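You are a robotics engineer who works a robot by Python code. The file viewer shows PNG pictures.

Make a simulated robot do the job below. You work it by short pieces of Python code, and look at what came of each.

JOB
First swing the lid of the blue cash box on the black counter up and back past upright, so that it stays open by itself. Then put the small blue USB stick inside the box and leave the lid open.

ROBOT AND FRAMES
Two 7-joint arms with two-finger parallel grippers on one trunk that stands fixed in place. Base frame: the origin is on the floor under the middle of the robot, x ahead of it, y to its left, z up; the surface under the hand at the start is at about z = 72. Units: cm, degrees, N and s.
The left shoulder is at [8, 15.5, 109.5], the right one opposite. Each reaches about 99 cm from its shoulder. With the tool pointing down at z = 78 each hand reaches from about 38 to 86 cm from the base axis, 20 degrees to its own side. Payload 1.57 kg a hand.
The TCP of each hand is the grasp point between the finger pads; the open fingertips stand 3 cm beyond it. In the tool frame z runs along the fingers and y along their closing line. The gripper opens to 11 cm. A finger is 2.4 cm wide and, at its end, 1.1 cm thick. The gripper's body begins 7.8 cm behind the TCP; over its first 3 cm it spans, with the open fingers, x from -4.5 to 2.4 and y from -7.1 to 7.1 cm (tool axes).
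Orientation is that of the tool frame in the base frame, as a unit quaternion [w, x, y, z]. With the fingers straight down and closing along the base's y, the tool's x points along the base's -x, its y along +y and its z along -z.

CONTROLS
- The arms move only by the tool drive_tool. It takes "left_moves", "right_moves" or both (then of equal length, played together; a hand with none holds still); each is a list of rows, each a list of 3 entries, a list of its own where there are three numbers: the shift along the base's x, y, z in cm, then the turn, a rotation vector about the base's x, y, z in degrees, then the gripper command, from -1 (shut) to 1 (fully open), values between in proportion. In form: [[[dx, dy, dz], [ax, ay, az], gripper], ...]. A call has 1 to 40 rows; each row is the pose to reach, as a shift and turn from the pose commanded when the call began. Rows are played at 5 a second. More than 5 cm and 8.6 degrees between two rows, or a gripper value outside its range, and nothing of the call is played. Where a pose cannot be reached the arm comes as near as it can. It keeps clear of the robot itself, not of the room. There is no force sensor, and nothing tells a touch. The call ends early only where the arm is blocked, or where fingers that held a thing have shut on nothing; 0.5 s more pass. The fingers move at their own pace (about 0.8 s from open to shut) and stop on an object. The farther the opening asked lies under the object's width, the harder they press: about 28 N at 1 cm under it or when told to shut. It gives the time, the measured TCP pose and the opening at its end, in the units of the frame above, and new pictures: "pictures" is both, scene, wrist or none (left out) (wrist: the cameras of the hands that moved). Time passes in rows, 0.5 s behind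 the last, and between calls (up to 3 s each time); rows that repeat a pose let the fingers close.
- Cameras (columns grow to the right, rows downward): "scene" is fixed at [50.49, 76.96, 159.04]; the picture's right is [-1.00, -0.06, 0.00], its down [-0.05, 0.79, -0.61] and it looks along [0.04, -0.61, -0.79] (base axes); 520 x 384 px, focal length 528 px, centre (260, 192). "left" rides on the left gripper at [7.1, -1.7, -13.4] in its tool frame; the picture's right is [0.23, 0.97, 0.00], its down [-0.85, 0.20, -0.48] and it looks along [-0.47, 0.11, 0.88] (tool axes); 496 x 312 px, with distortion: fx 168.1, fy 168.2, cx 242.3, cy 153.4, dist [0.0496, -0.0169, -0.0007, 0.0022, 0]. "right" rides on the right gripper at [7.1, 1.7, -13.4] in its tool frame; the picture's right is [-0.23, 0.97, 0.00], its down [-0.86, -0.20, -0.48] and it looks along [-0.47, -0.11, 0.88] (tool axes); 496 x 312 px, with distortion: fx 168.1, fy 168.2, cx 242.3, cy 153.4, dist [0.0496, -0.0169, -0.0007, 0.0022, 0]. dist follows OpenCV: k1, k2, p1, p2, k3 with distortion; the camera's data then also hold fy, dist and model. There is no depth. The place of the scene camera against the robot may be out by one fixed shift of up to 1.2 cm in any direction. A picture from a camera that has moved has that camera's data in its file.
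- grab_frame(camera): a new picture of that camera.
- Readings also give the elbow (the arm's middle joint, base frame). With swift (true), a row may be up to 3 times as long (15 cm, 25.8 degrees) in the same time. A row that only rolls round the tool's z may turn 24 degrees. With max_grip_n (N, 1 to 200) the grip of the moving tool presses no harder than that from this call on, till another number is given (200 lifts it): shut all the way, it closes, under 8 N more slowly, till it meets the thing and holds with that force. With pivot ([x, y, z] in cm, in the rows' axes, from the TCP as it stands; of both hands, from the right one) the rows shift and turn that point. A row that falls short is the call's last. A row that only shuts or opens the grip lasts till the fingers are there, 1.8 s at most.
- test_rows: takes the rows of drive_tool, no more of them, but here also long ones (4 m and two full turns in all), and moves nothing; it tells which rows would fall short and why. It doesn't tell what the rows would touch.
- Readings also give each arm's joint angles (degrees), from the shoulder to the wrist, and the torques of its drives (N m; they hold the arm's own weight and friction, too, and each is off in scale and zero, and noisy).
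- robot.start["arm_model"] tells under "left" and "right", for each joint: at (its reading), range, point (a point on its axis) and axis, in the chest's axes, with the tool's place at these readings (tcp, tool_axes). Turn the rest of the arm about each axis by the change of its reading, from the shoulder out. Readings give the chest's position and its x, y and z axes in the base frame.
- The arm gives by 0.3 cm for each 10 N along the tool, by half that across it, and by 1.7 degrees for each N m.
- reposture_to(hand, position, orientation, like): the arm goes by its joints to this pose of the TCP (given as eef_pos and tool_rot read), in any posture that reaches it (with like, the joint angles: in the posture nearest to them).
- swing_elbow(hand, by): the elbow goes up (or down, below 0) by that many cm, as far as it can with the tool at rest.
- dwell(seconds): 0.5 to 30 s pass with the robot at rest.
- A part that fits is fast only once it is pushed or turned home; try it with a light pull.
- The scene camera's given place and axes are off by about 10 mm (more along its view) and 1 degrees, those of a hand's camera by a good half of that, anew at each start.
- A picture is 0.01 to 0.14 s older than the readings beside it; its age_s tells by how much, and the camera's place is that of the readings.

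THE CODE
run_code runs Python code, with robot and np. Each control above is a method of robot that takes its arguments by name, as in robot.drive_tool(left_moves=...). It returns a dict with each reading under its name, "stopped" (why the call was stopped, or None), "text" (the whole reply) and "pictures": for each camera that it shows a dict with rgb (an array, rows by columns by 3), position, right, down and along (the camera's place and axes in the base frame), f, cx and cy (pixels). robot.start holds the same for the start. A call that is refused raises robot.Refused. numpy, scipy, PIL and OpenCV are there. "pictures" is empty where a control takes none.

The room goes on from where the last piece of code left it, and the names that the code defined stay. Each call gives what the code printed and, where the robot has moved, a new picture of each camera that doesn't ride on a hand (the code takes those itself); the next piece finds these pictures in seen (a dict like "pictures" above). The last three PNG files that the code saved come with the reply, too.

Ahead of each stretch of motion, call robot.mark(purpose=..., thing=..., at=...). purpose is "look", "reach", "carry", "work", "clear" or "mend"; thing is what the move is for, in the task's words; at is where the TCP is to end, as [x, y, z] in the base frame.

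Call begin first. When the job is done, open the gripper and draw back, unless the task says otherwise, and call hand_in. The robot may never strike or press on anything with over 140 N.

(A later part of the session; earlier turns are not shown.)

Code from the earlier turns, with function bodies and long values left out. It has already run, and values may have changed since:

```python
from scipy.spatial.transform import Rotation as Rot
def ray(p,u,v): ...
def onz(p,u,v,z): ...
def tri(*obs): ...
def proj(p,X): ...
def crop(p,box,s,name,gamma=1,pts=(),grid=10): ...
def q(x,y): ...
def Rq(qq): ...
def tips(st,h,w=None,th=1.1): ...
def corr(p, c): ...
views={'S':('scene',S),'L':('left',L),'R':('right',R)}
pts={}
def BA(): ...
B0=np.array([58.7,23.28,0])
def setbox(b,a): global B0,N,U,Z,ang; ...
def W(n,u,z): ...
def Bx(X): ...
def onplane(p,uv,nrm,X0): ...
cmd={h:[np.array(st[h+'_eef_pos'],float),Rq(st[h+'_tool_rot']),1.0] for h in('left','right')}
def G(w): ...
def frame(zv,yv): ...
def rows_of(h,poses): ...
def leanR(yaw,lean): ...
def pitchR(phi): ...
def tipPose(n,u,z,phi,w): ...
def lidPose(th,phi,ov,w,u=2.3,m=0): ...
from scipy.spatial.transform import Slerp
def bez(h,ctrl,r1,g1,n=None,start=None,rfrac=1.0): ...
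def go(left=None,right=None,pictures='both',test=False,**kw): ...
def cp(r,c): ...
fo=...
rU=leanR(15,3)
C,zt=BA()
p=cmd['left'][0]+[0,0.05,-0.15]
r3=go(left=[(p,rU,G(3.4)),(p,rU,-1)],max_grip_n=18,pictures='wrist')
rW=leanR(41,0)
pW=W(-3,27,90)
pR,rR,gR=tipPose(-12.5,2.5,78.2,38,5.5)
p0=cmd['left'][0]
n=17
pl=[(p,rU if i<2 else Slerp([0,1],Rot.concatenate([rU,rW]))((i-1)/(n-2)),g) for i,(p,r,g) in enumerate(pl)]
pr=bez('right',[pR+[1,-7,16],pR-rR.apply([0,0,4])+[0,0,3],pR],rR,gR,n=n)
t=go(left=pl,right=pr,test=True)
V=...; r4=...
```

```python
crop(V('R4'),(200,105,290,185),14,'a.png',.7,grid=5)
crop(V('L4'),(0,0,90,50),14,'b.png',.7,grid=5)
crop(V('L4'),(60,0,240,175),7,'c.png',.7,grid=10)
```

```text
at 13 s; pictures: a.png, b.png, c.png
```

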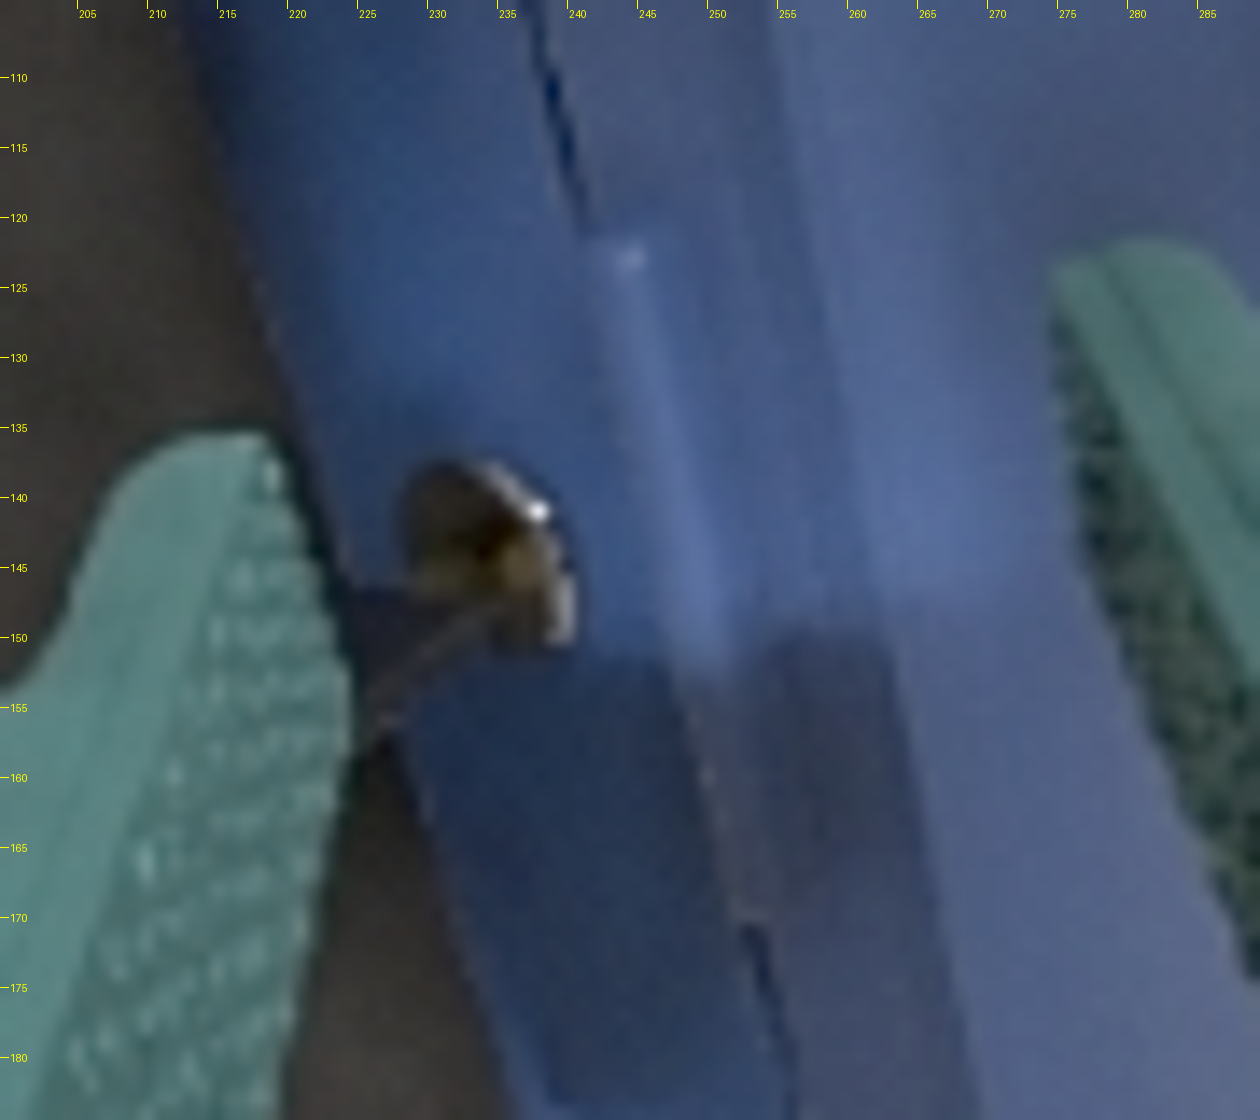

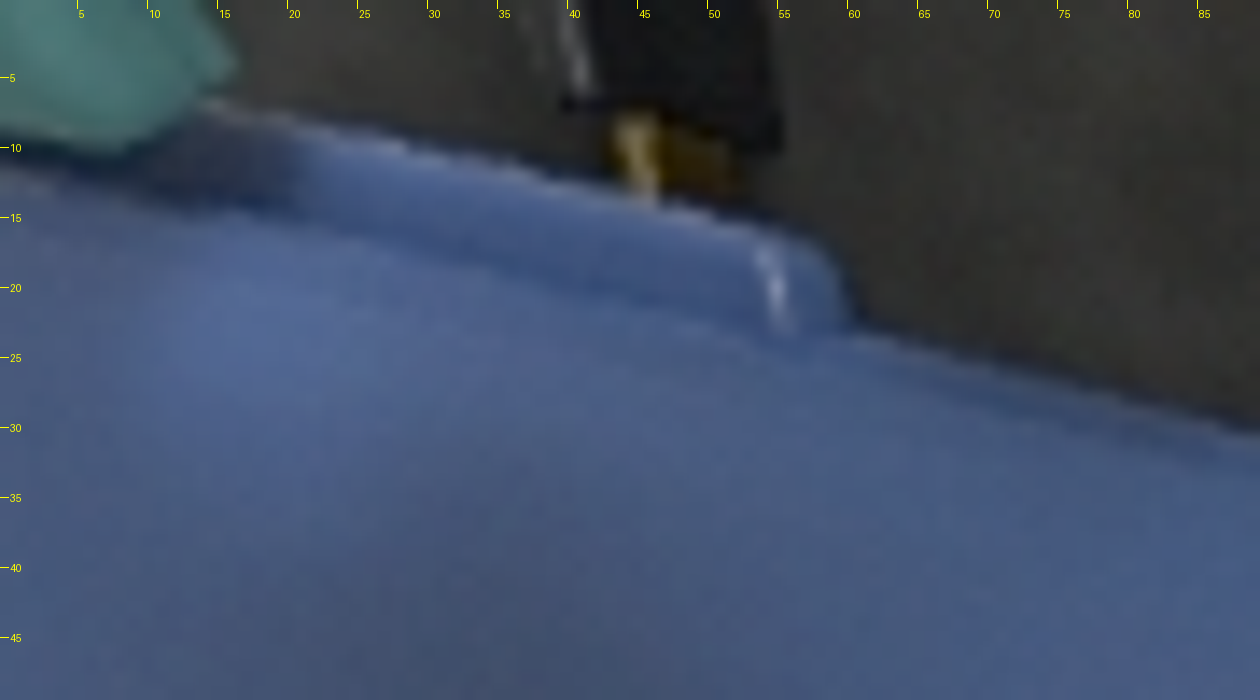

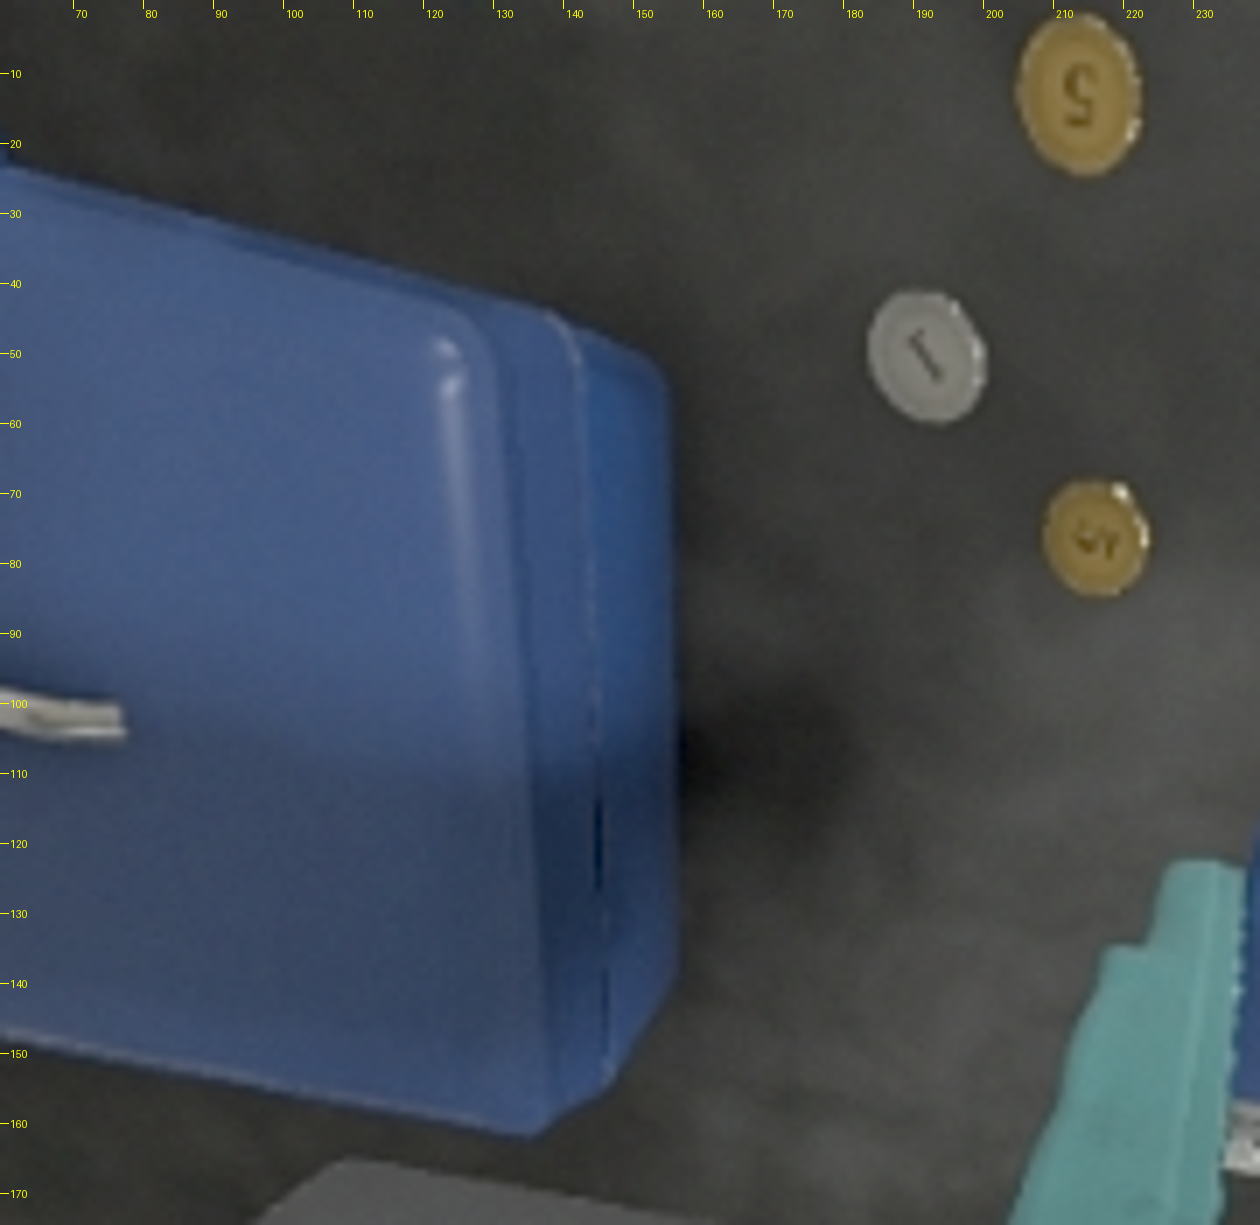

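```python
pts['coin1'][0]['L4']=(213.7,13);pts['coin2'][0]['L4']=(191.9,50.4);pts['coin3'][0]['L4']=(216,76.4)
pts['hL'][0]['L4']=(76,102.3);pts['hL'][0]['R4']=q(880,248)
pts['key'][0]['R4']=(224,156.5)
pts['lip0'][0]['R4']=(254,169)
pts['lip1']=({'S':(272,219),'R':(340,39.5),'R4':(244,122.5),'L4':(56,17.5)},None)
pts['key2']=({'R4':(235,148.6),'L4':(40.5,7)},None)
fo+=[('R4','right',r4,-1,1,0,(218.3,135.3)),('R4','right',r4,-1,-1,0,(224.7,155.5)),('R4','right',r4,1,1,0,(274.6,123.3)),('R4','right',r4,1,-1,0,(277,145.5)),
('S4','right',r4,-1,-1,0,(281.8,203.3)),('S4','right',r4,-1,1,0,(289.7,211.5)),('S4','right',r4,1,-1,1,(266,197.3)),('S4','right',r4,1,1,0,(276,206))]
C,zt=BA()
for k in('R','R4','L4'):print(k,Bx(V(k)['position']))
for n_ in('lip0','lip1','key','key2','hL'): print(n_,Bx(tri(*[(V(k),*uv) for k,uv in pts[n_][0].items()])[0]))
for z in (77.5,77.8):
  print('front wall L4',[Bx(onz(V('L4'),*uv,z)) for uv in [(61,22.6),(88,30),(135,43.5)]],'lip front',[Bx(onz(V('L4'),*uv,z+.3)) for uv in [(20,7.7),(52,14.9)]])
  print('seam R4',[Bx(onz(V('R4'),*uv,z)) for uv in [q(668,130),(238.6,110),(241,120),(253.3,171),(255.5,180)]])
  print('side seam L4',[Bx(onz(V('L4'),*uv,z)) for uv in [(142.7,56),(145,120),(146,150)]])
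print('lock',[Bx(onplane(V('R4'),uv,N,W(-8.6,0,0))) for uv in [(231,137.3),(238,141),(240,150),(228,143)]])
print('hinges',[Bx(onz(V('S'),*uv,77.7)) for uv in [(157,225),(168.5,240),(199.5,279),(212,295)]])
print('tips',[Bx(t) for t in tips(r4,'right')])
```

```text
cost 22.639681445206875 216 max 1.8702558515776484
[[-0.13 -0.55  0.17  0.33  1.09 -0.48]
 [-0.24  0.41  0.32 -0.07  0.1  -0.12]
 [-0.47 -0.02  0.56  0.17 -0.5  -0.37]] [72.08 -0.11  0.14  1.17  0.92] 0.16
coin0 [34.93 24.4  72.27] [0.12 0.13 0.18]
coin1 [34.6  28.99 72.27] [0.09 0.09 0.18]
coin2 [40.28 30.4  72.27] [0.09 0.09 0.18]
coin3 [39.55 35.35 72.27] [0.09 0.08 0.18]
card0 [72.96 -8.47 72.1 ] [0.18 0.21 0.18]
card1 [63.21 -0.27 72.14] [0.15 0.16 0.18]
card2 [68.05  5.6  72.12] [0.15 0.15 0.18]
card3 [78.05 -2.67 72.1 ] [0.18 0.19 0.18]
corner [ 77.51 -25.26  72.07] [0.23 0.27 0.18]
usb0 [77.34 44.08 72.74] [0.1  0.07 0.16]
usb1 [71.69 42.62 72.87] [0.08 0.07 0.17]
hL [55.12 27.38 80.36] [0.09 0.07 0.11]
key [49.75 15.76 76.31] [0.11 0.08 0.14]
lip0 [54.05 15.02 78.15] [0.12 0.09 0.14]
stamp [65.57 51.49 78.71] [0.07 0.09 0.15]
usbT [73.48 43.04 72.95] [0.09 0.07 0.17]
usbH [76.72 43.93 72.76] [0.11 0.07 0.17]
st1 [69.04 51.19 73.6 ] [0.13 0.35 0.5 ]
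st2 [62.31 52.37 73.6 ] [0.09 0.2  0.29]
lip1 [49.75 20.06 78.24] [0.09 0.06 0.11]
key2 [51.47 17.08 76.23] [0.14 0.09 0.15]
R [-23.33 -11.88 123.53]
R4 [-22.72   9.38  91.01]
L4 [ -9.76  25.24 103.36]
lip0 [-8.84 -3.23 78.21]
lip1 [-8.81  3.39 78.31]
key [-11.6    0.17  76.29]
key2 [-9.440e+00  3.000e-02  7.623e+01]
hL [7.000e-02 5.400e+00 8.039e+01]
front wall L4 [array([-8.37,  3.27, 77.5 ]), array([-8.33,  6.31, 77.5 ]), array([-8.27, 11.74, 77.5 ])] lip front [array([-8.92, -1.02, 77.8 ]), array([-8.94,  2.66, 77.8 ])]
seam R4 [array([-8.4 , 11.35, 77.5 ]), array([-8.38,  4.77, 77.5 ]), array([-8.38,  3.55, 77.5 ]), array([-8.43, -3.96, 77.5 ]), array([-8.44, -5.55, 77.5 ])]
side seam L4 [array([-7.1 , 12.59, 77.5 ]), array([ 1.72, 12.47, 77.5 ]), array([ 7.15, 12.41, 77.5 ])]
front wall L4 [array([-8.38,  3.53, 77.8 ]), array([-8.35,  6.53, 77.8 ]), array([-8.29, 11.89, 77.8 ])] lip front [array([-8.93, -0.71, 78.1 ]), array([-8.95,  2.92, 78.1 ])]
seam R4 [array([-8.72, 11.31, 77.8 ]), array([-8.69,  4.87, 77.8 ]), array([-8.7 ,  3.68, 77.8 ]), array([-8.75, -3.66, 77.8 ]), array([-8.75, -5.22, 77.8 ])]
side seam L4 [array([-7.13, 12.74, 77.8 ]), array([ 1.59, 12.61, 77.8 ]), array([ 6.95, 12.56, 77.8 ])]
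lock [array([-8.6 ,  1.16, 75.15]), array([-8.6 ,  0.72, 76.28]), array([-8.6 , -0.65, 76.2 ]), array([-8.6 ,  0.19, 74.21])]
hinges [array([ 8.71, -8.93, 77.7 ]), array([ 8.77, -4.83, 77.7 ]), array([ 8.74,  5.2 , 77.7 ]), array([ 8.76,  9.01, 77.7 ])]
tips [array([-12.63,   1.32,  78.07]), array([-12.62,   3.72,  78.08]), array([-13.31,   1.33,  77.2 ]), array([-13.3 ,   3.73,  77.21]), array([-9.29,  1.3 , 82.31]), array([-9.28,  3.7 , 82.32]), array([-8.61,  1.29, 83.18]), array([-8.6 ,  3.69, 83.18])]
at 13 s; pictures: none, as the robot has not moved
```

```python
UU=2.6
pe,re,ge=tipPose(-8.27,UU,77.35,38,5.5)
pr=bez('right',[tipPose(-10,UU,77.3,38,5.5)[0],pe],re,ge,n=6)
t=go(right=pr,test=True);print(t)
if 'every row' in t:
    robot.mark(purpose='reach',thing='lid of the blue cash box',at=pe.tolist())
    r5=go(right=pr,pictures=None)
    for c,k in(('scene','S5'),('left','L5'),('right','R5')): views[k]=(c,robot.grab_frame(camera=c)['pictures'][c])
    print('tips',[Bx(t) for t in tips(r5,'right')][:2])
    ref=[W(-8.39,u,77.5) for u in (-5,-4,4,5,6,8,10)]
    crop(V('R5'),(180,70,300,190),10,'a.png',.7,ref,grid=5)
    crop(V('L5'),(0,0,100,60),12,'b.png',.7,ref,grid=5)
```

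```text
every row is in reach
right cmd [50.17 19.35 81.36] at [49.96, 19.25, 81.37] rot err [-0.2  0.4 -0.3] w 5.43 
 q [-10.1, 61.5, 27.0, 131.9, 10.5, -56.7, 50.4] tq [-5.97, -22.41, 6.5, -3.49, -0.89, -1.38, 0.15] elbow [43.16, -9.99, 126.29]
stopped None
tips [array([-8.5 ,  1.47, 77.38]), array([-8.49,  3.87, 77.38])]
at 14 s; pictures: scene, a.png, b.png
```

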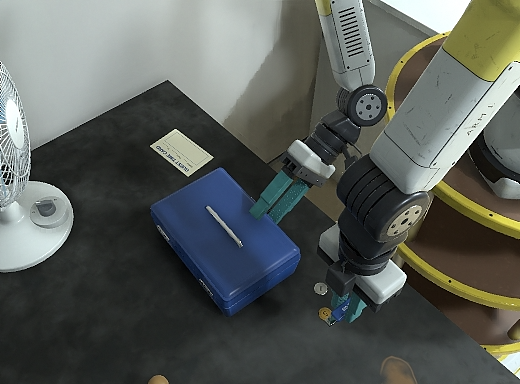

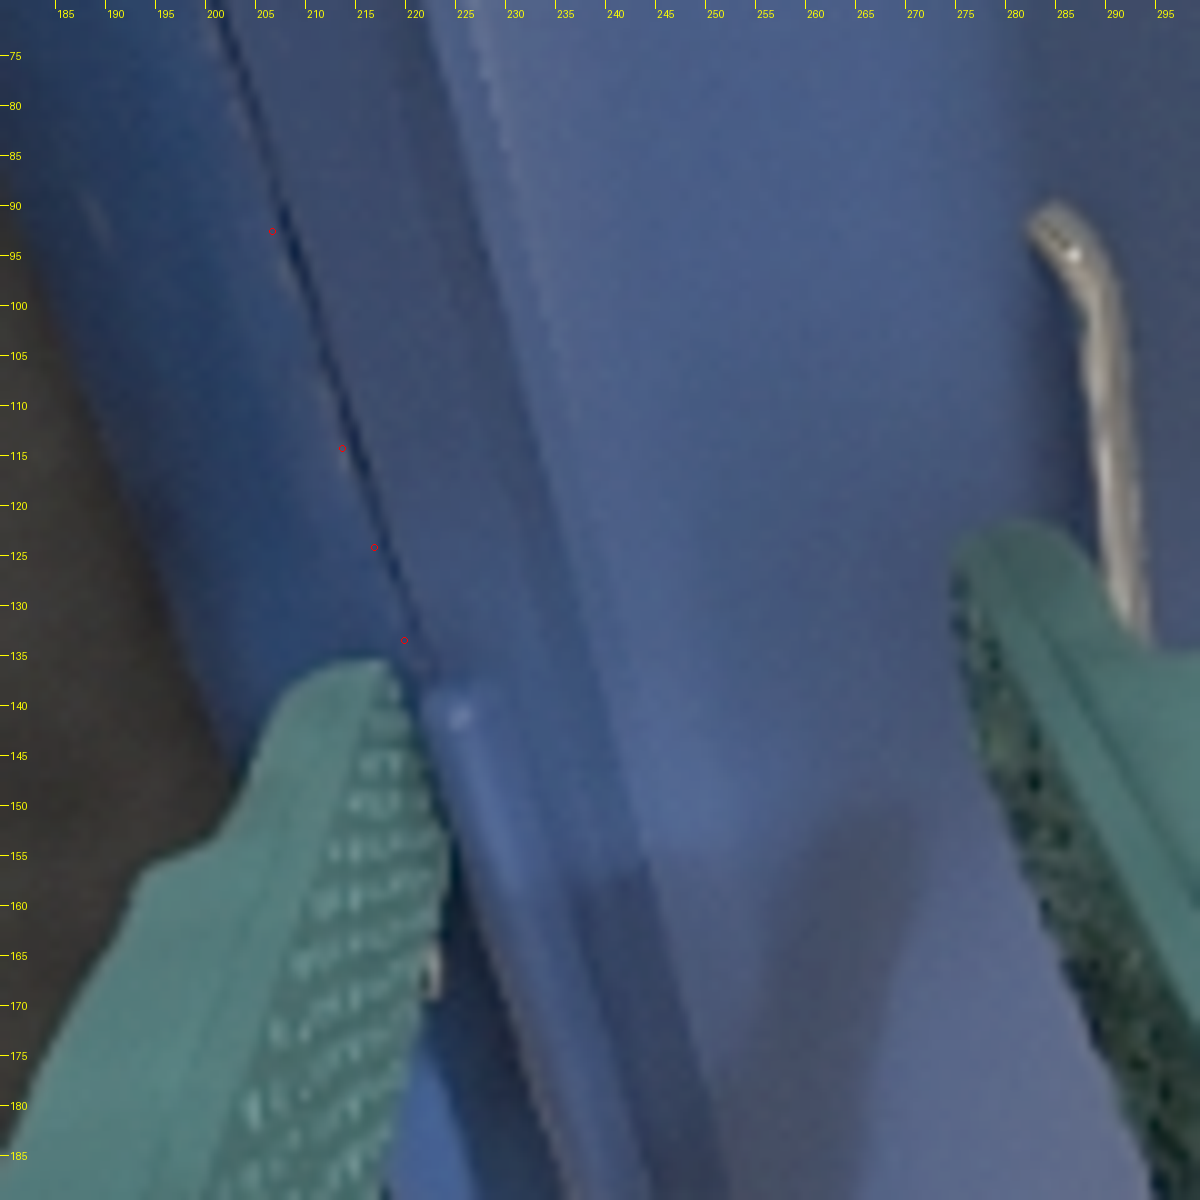

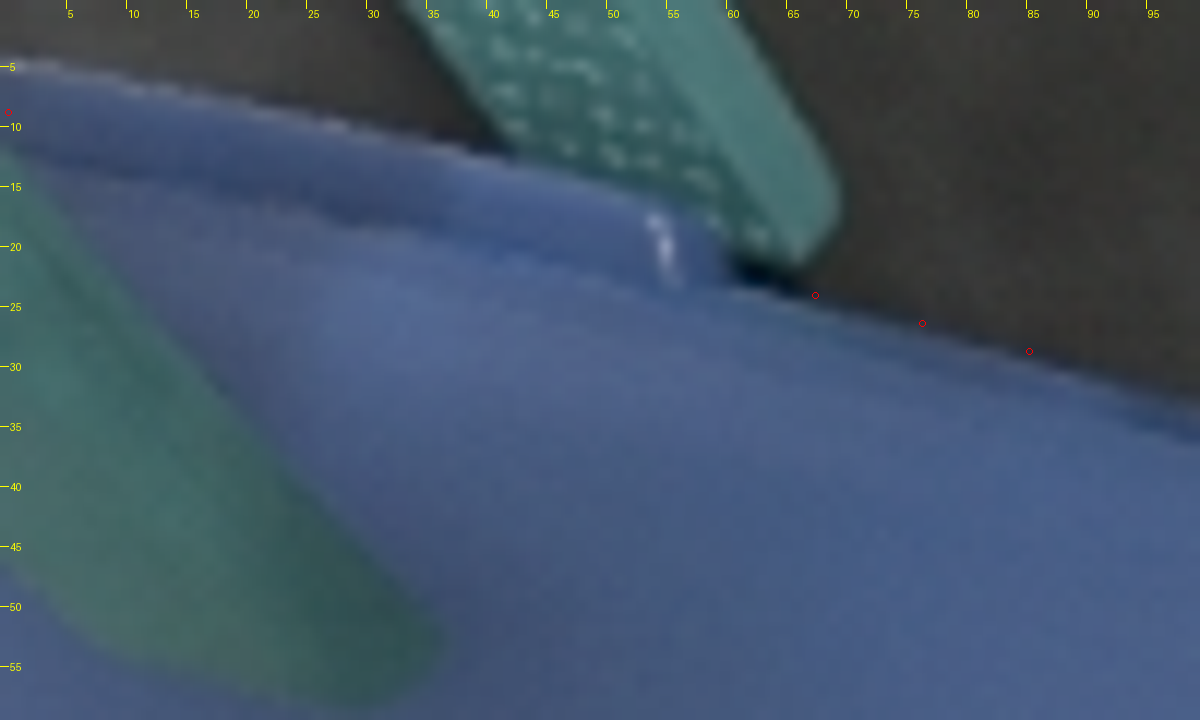

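```python
HN,HZ,RL=8.74+0.33,77.55,17.8
def LP(th,phi,ov,w=5.5): return lidPose(th,phi,ov,w,u=UU,m=0.4)
pr=[LP(0.5,38,.72),LP(2.5,38,.8),LP(5.5,38,.85),LP(9,38,.9),LP(13,38,1.0),LP(17,38,1.1),LP(20,38,1.25)]
t=go(right=pr,test=True);print(t)
def look(tag):
    for c,k in(('scene','S'),('left','L'),('right','R')): views[k+tag]=(c,robot.grab_frame(camera=c)['pictures'][c])
def lidpts(th):
    t=np.radians(th)
    return [W(8.74-r*np.cos(t)+m*np.sin(t),u,77.55+r*np.sin(t)+m*np.cos(t)) for r,m,u in [(17.1,0,u) for u in(-11.5,-6,6,11.5)]+[(r,0,u) for r in(4,8,12,16) for u in(-12.4,12.5)]+[(17.7,.6,3.4),(17.7,.6,-3.3)]]
basepts=[W(n,u,77.5) for n,u in[(-8.37,-11),(-8.37,0),(-8.37,11),(-7,12.5),(0,12.5),(7,12.5),(-7,-12.4),(0,-12.4),(7,-12.4)]]
if 'every row' in t:
    robot.mark(purpose='work',thing='lid of the blue cash box',at=pr[-1][0].tolist())
    r6=go(right=pr,pictures=None);look('6')
    crop(V('R6'),(120,0,340,210),5,'a.png',.7,lidpts(20)+basepts)
    crop(V('L6'),(0,0,180,180),6,'b.png',.7,lidpts(20)+basepts)
```

```text
every row is in reach
right cmd [51.48 20.48 87.26] at [51.32, 20.37, 87.24] rot err [-0.1  0.6 -0.2] w 5.46 
 q [-11.1, 52.2, 29.6, 131.6, 17.2, -48.6, 49.3] tq [-5.82, -22.01, 6.7, -4.89, -0.95, -1.55, 0.19] elbow [40.54, -10.85, 132.0]
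stopped None
at 16 s; pictures: scene, a.png, b.png
```

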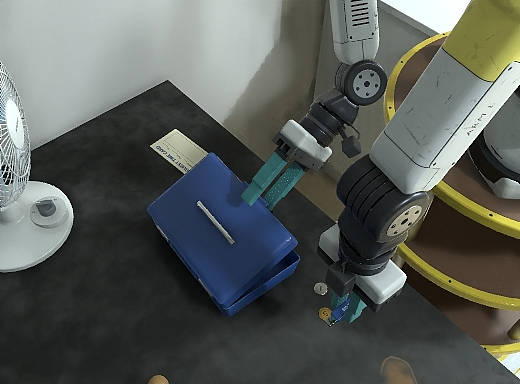

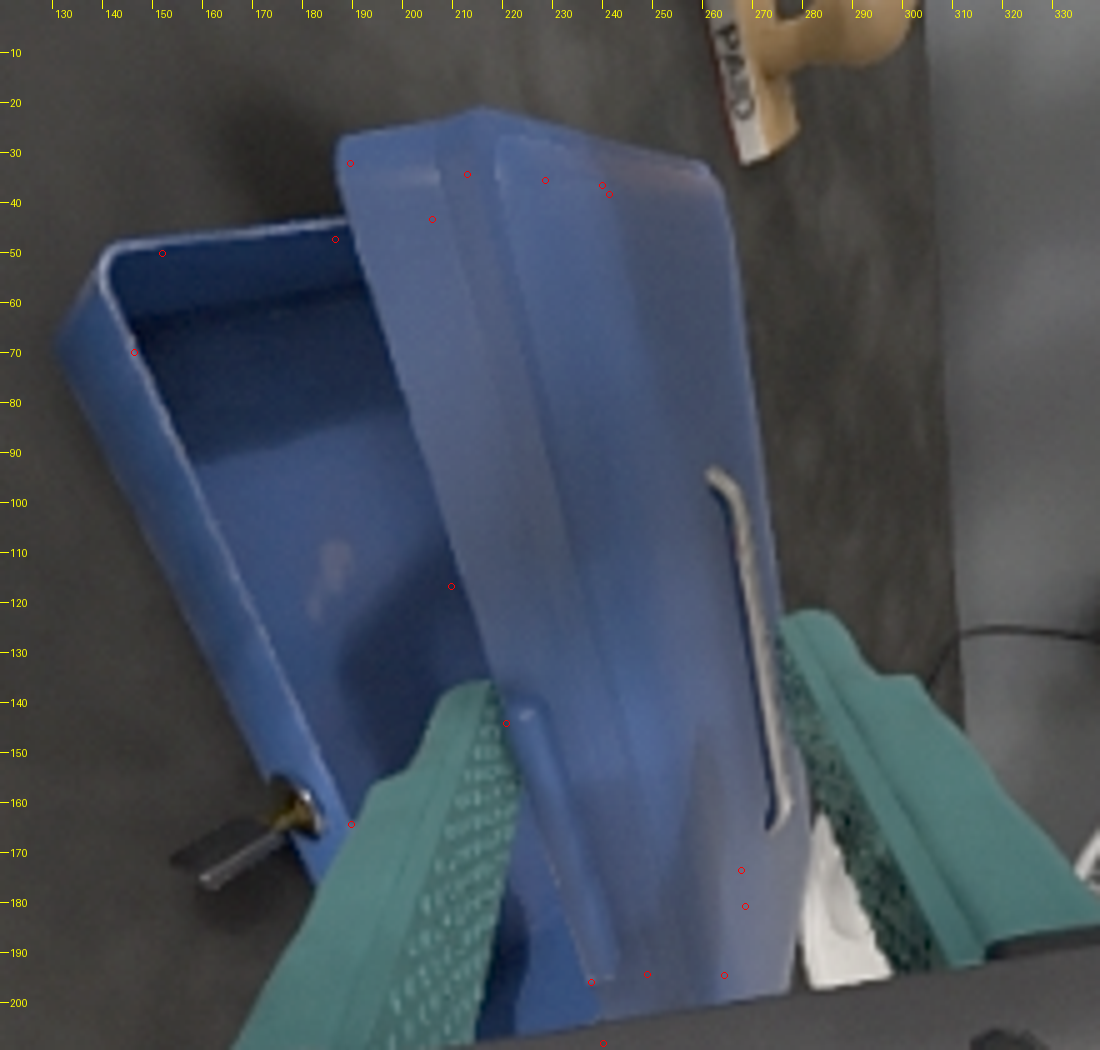

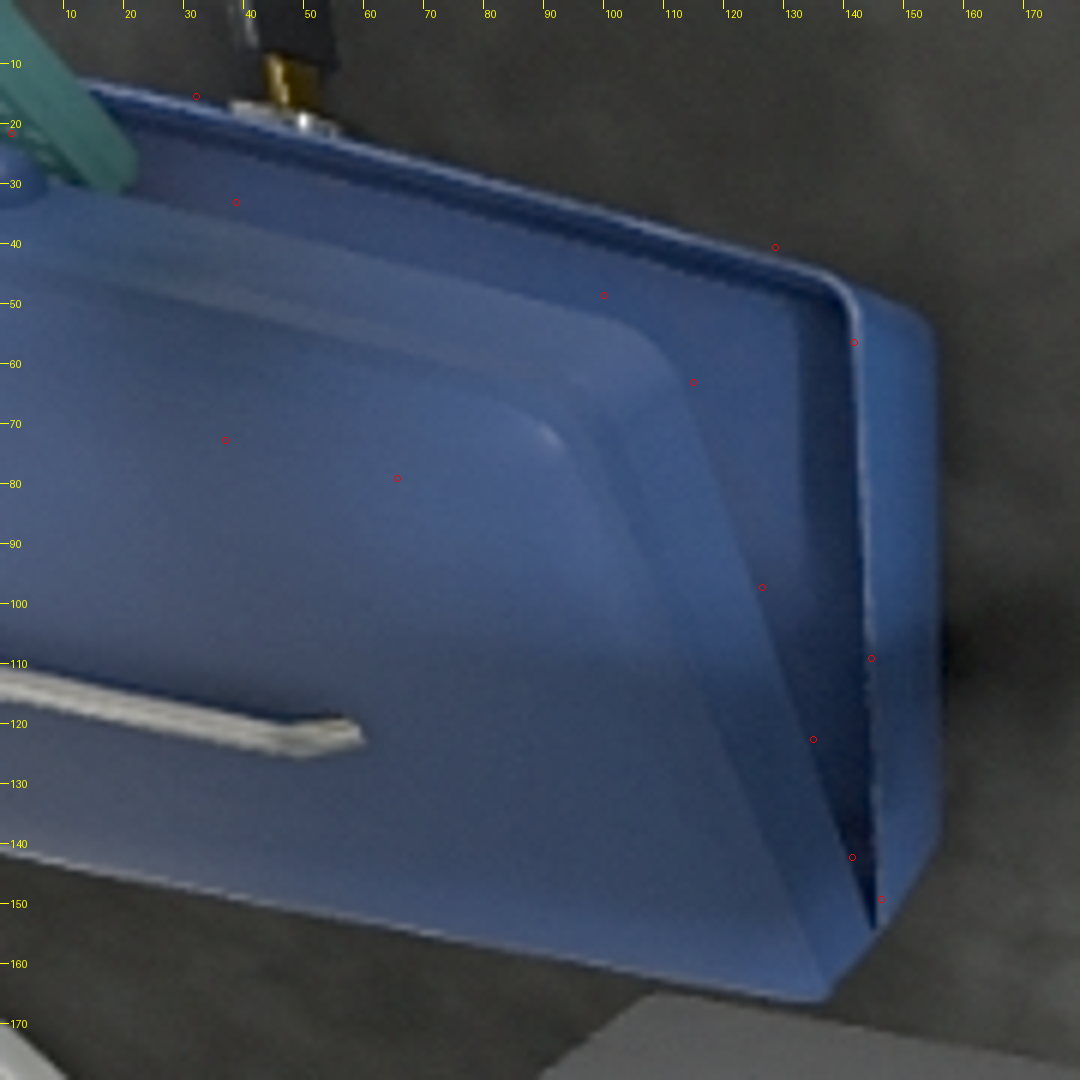

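```python
crop(V('R6'),(195,115,255,175),18,'a.png',.7,grid=5)
crop(V('L6'),(0,0,60,55),18,'b.png',.7,tips(r6,'right'),grid=5)
crop(V('S6'),(235,170,305,235),16,'c.png',.7,tips(r6,'right'),grid=5)
print('tips',[Bx(t) for t in tips(r6,'right')][:2])
print('front wall',[Bx(onz(V('L6'),*uv,77.5)) for uv in [(20,12.8),(70,25.8),(130,43)]])
def line2d(obs):
    # a line along U seen in several views -> (n,z)
    A=[];b=[]
    for k,uv in obs:
        o,d=ray(V(k),*uv);o2=np.array([(o-B0)@N,o[2]]);d2=np.array([d@N,d[2]]);nn=np.array([-d2[1],d2[0]]);nn/=np.linalg.norm(nn);A.append(nn);b.append(nn@o2)
    return np.linalg.lstsq(np.array(A),np.array(b),rcond=None)[0].round(2)
print('rim',line2d([('R6',(211.5,115)),('L6',(40,36))]))
```

```text
tips [array([-6.76,  1.43, 83.23]), array([-6.75,  3.83, 83.24])]
front wall [array([-8.37, -1.45, 77.5 ]), array([-8.27,  4.27, 77.5 ]), array([-8.17, 11.14, 77.5 ])]
rim [-7.11 83.44]
at 16 s; pictures: a.png, b.png, c.png
```

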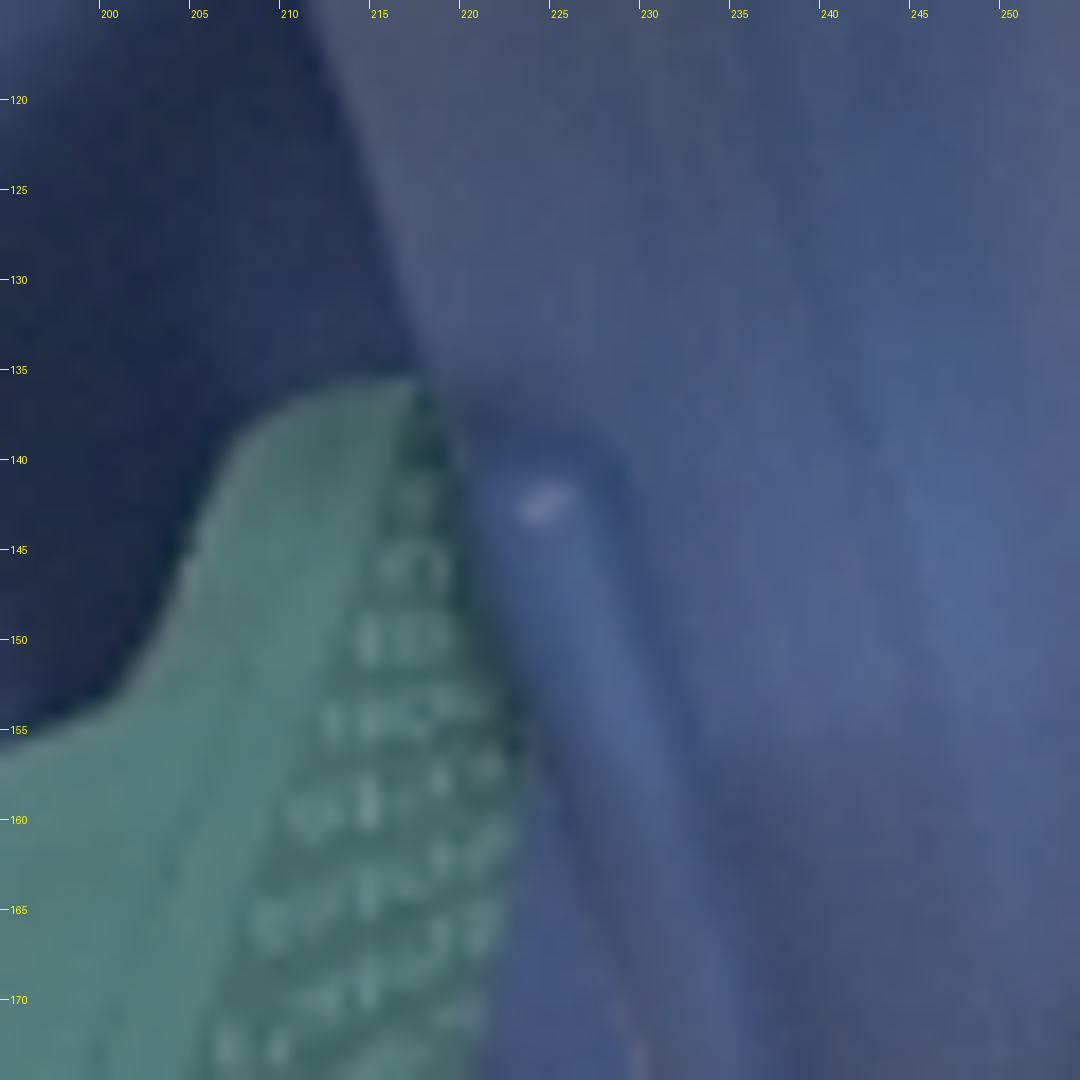

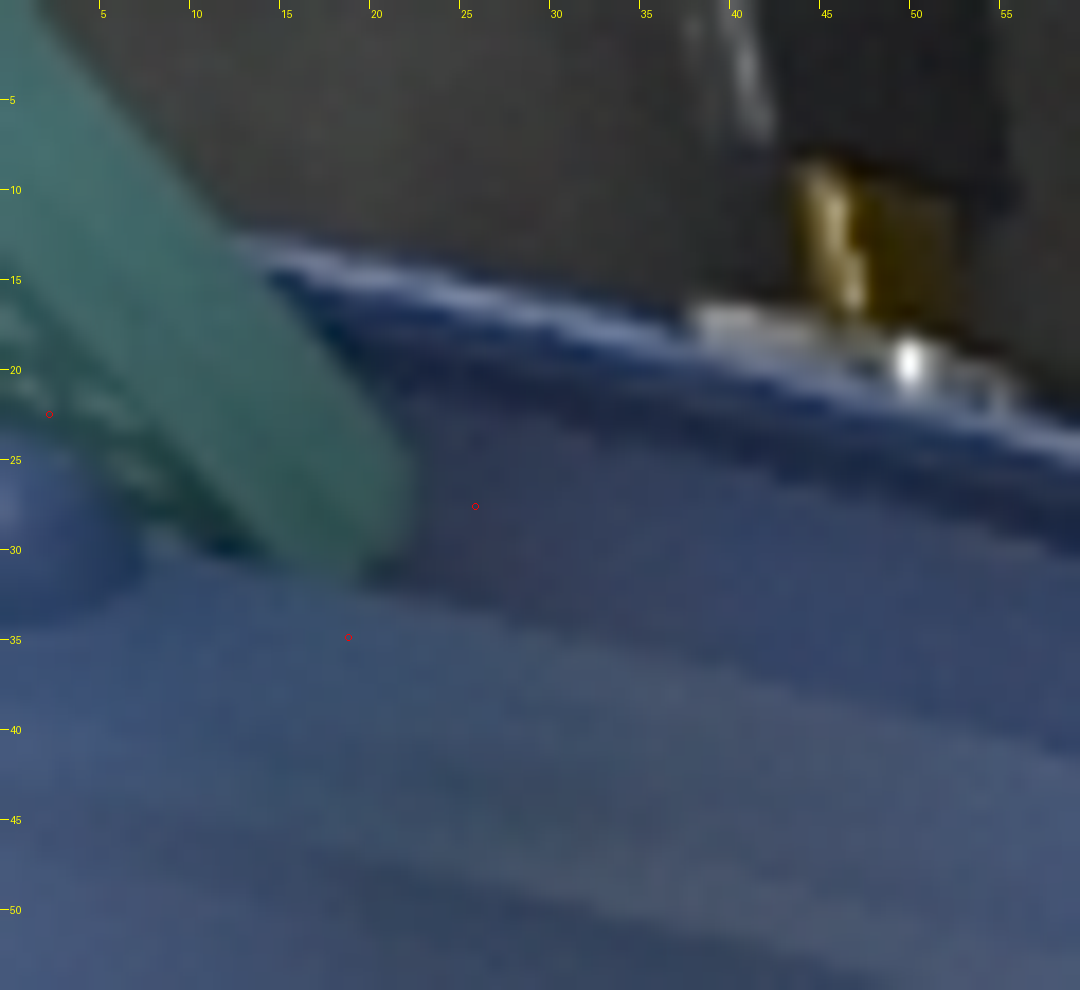

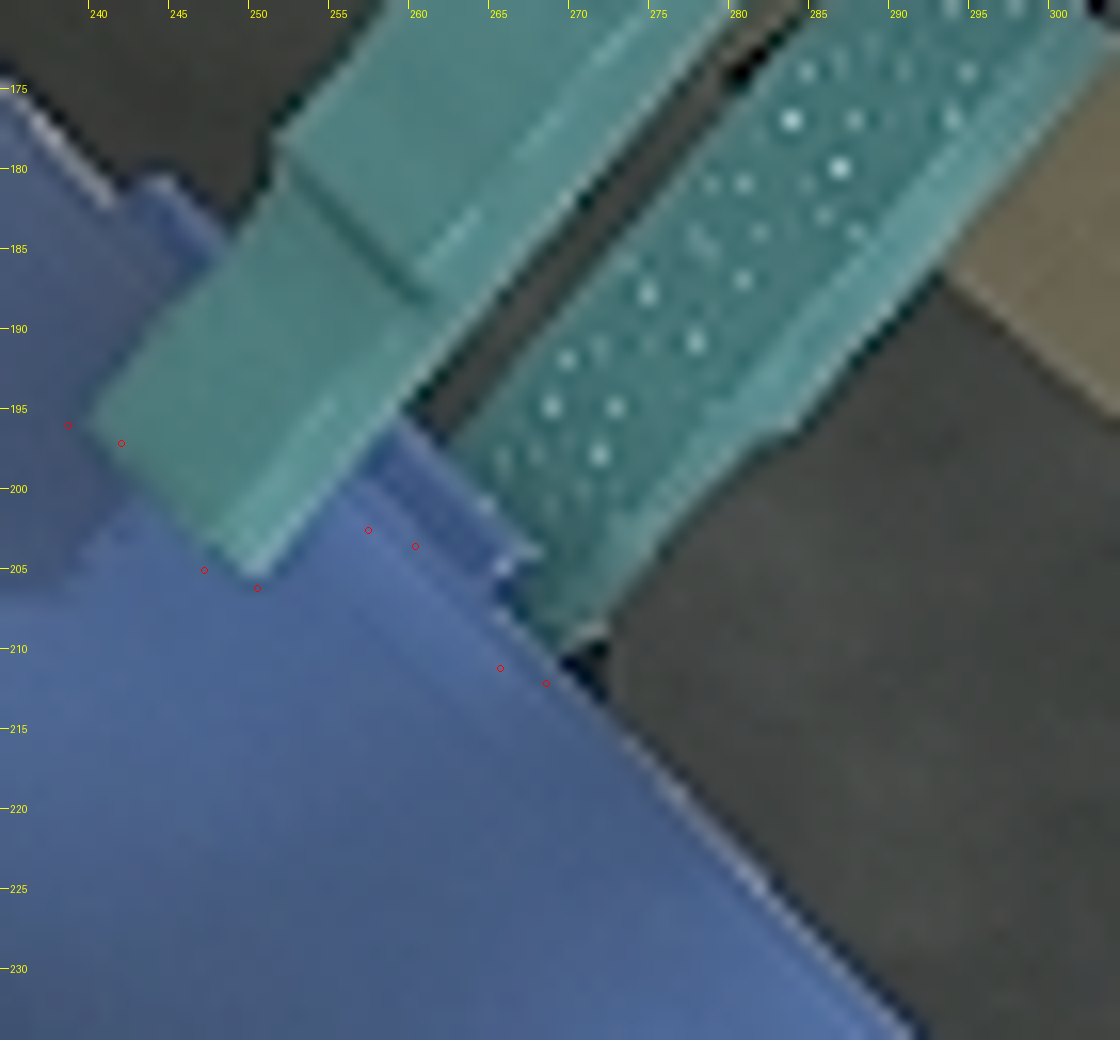

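```python
pr=[LP(23,42,1.3),LP(27,47,1.4),LP(32,52,1.55),LP(37,57,1.7),LP(42,61,1.9),LP(47,64,2.1),LP(50,65,2.2)]
t=go(right=pr,test=True);print(t)
if 'every row' in t:
    robot.mark(purpose='work',thing='lid of the blue cash box',at=pr[-1][0].tolist())
    r7=go(right=pr,pictures=None);look('7')
    crop(V('R7'),(100,0,340,210),5,'a.png',.7,lidpts(50)+basepts)
    crop(V('L7'),(0,0,180,200),6,'b.png',.7,lidpts(50)+basepts)
```

```text
every row is in reach
right cmd [56.98 25.27 93.33] at [56.93, 25.12, 93.35] rot err [-0.2  0.1 -0.2] w 5.41 
 q [-68.2, 50.4, -40.6, 100.5, 55.6, 27.3, 44.0] tq [-4.43, -23.32, -2.46, -8.45, 0.15, -0.7, 0.14] elbow [22.32, 9.45, 136.47]
stopped None
at 18 s; pictures: scene, a.png, b.png
```

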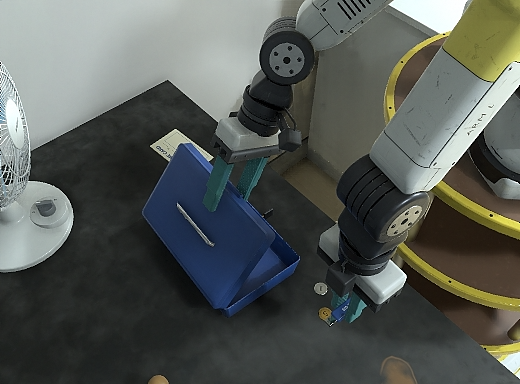

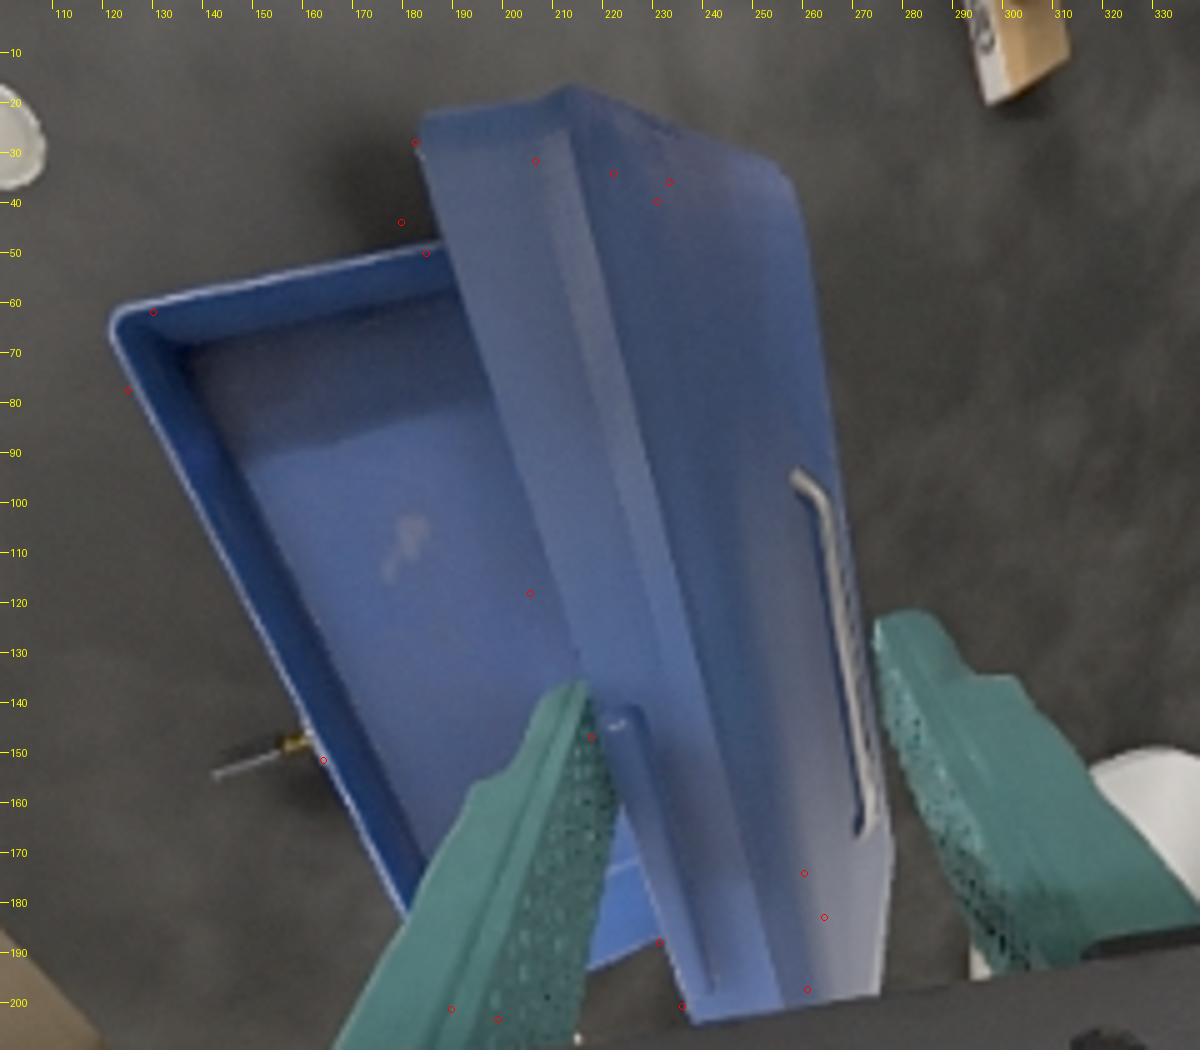

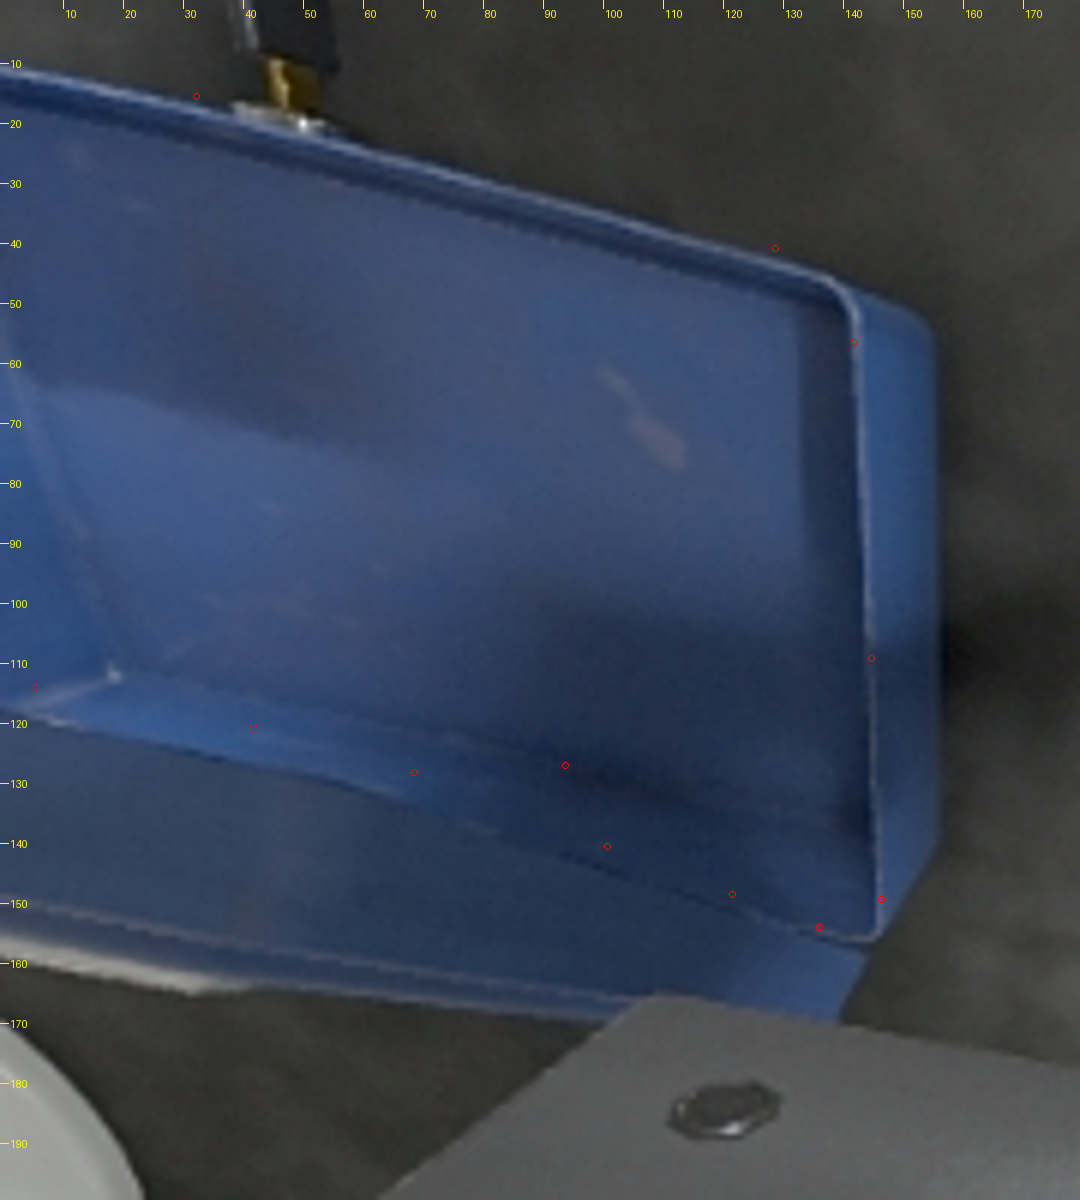

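```python
pr=[LP(53,66,2.35,5.5),LP(58,68,2.6,5.1),LP(64,70,2.9,4.7),LP(70,72,3.2,4.3),LP(76,74,3.45,3.9),LP(82,76,3.65,3.9),LP(87,77.5,3.8,3.9),LP(90.5,78.5,3.85,3.9),LP(92,79,3.9,3.9)]
t=go(right=pr,test=True);print(t)
if 'every row' in t:
    robot.mark(purpose='work',thing='lid of the blue cash box',at=pr[-1][0].tolist())
    r8=go(right=pr,pictures=None);look('8')
    crop(V('R8'),(100,0,340,210),5,'a.png',.7,lidpts(95)+basepts)
    crop(V('S8'),(100,130,320,340),5,'b.png',.7,lidpts(95)+basepts)
```

```text
every row is in reach
right cmd [66.1  33.2  94.81] at [66.04, 33.17, 94.85] rot err [ 0.1 -0.1  0.1] w 3.9 
 q [-56.1, 73.7, -48.0, 45.1, 42.2, 68.1, 73.1] tq [-5.6, -31.04, -2.25, -6.91, -0.15, 0.09, 0.06] elbow [31.88, 13.23, 123.05]
stopped None
at 20 s; pictures: scene, a.png, b.png
```

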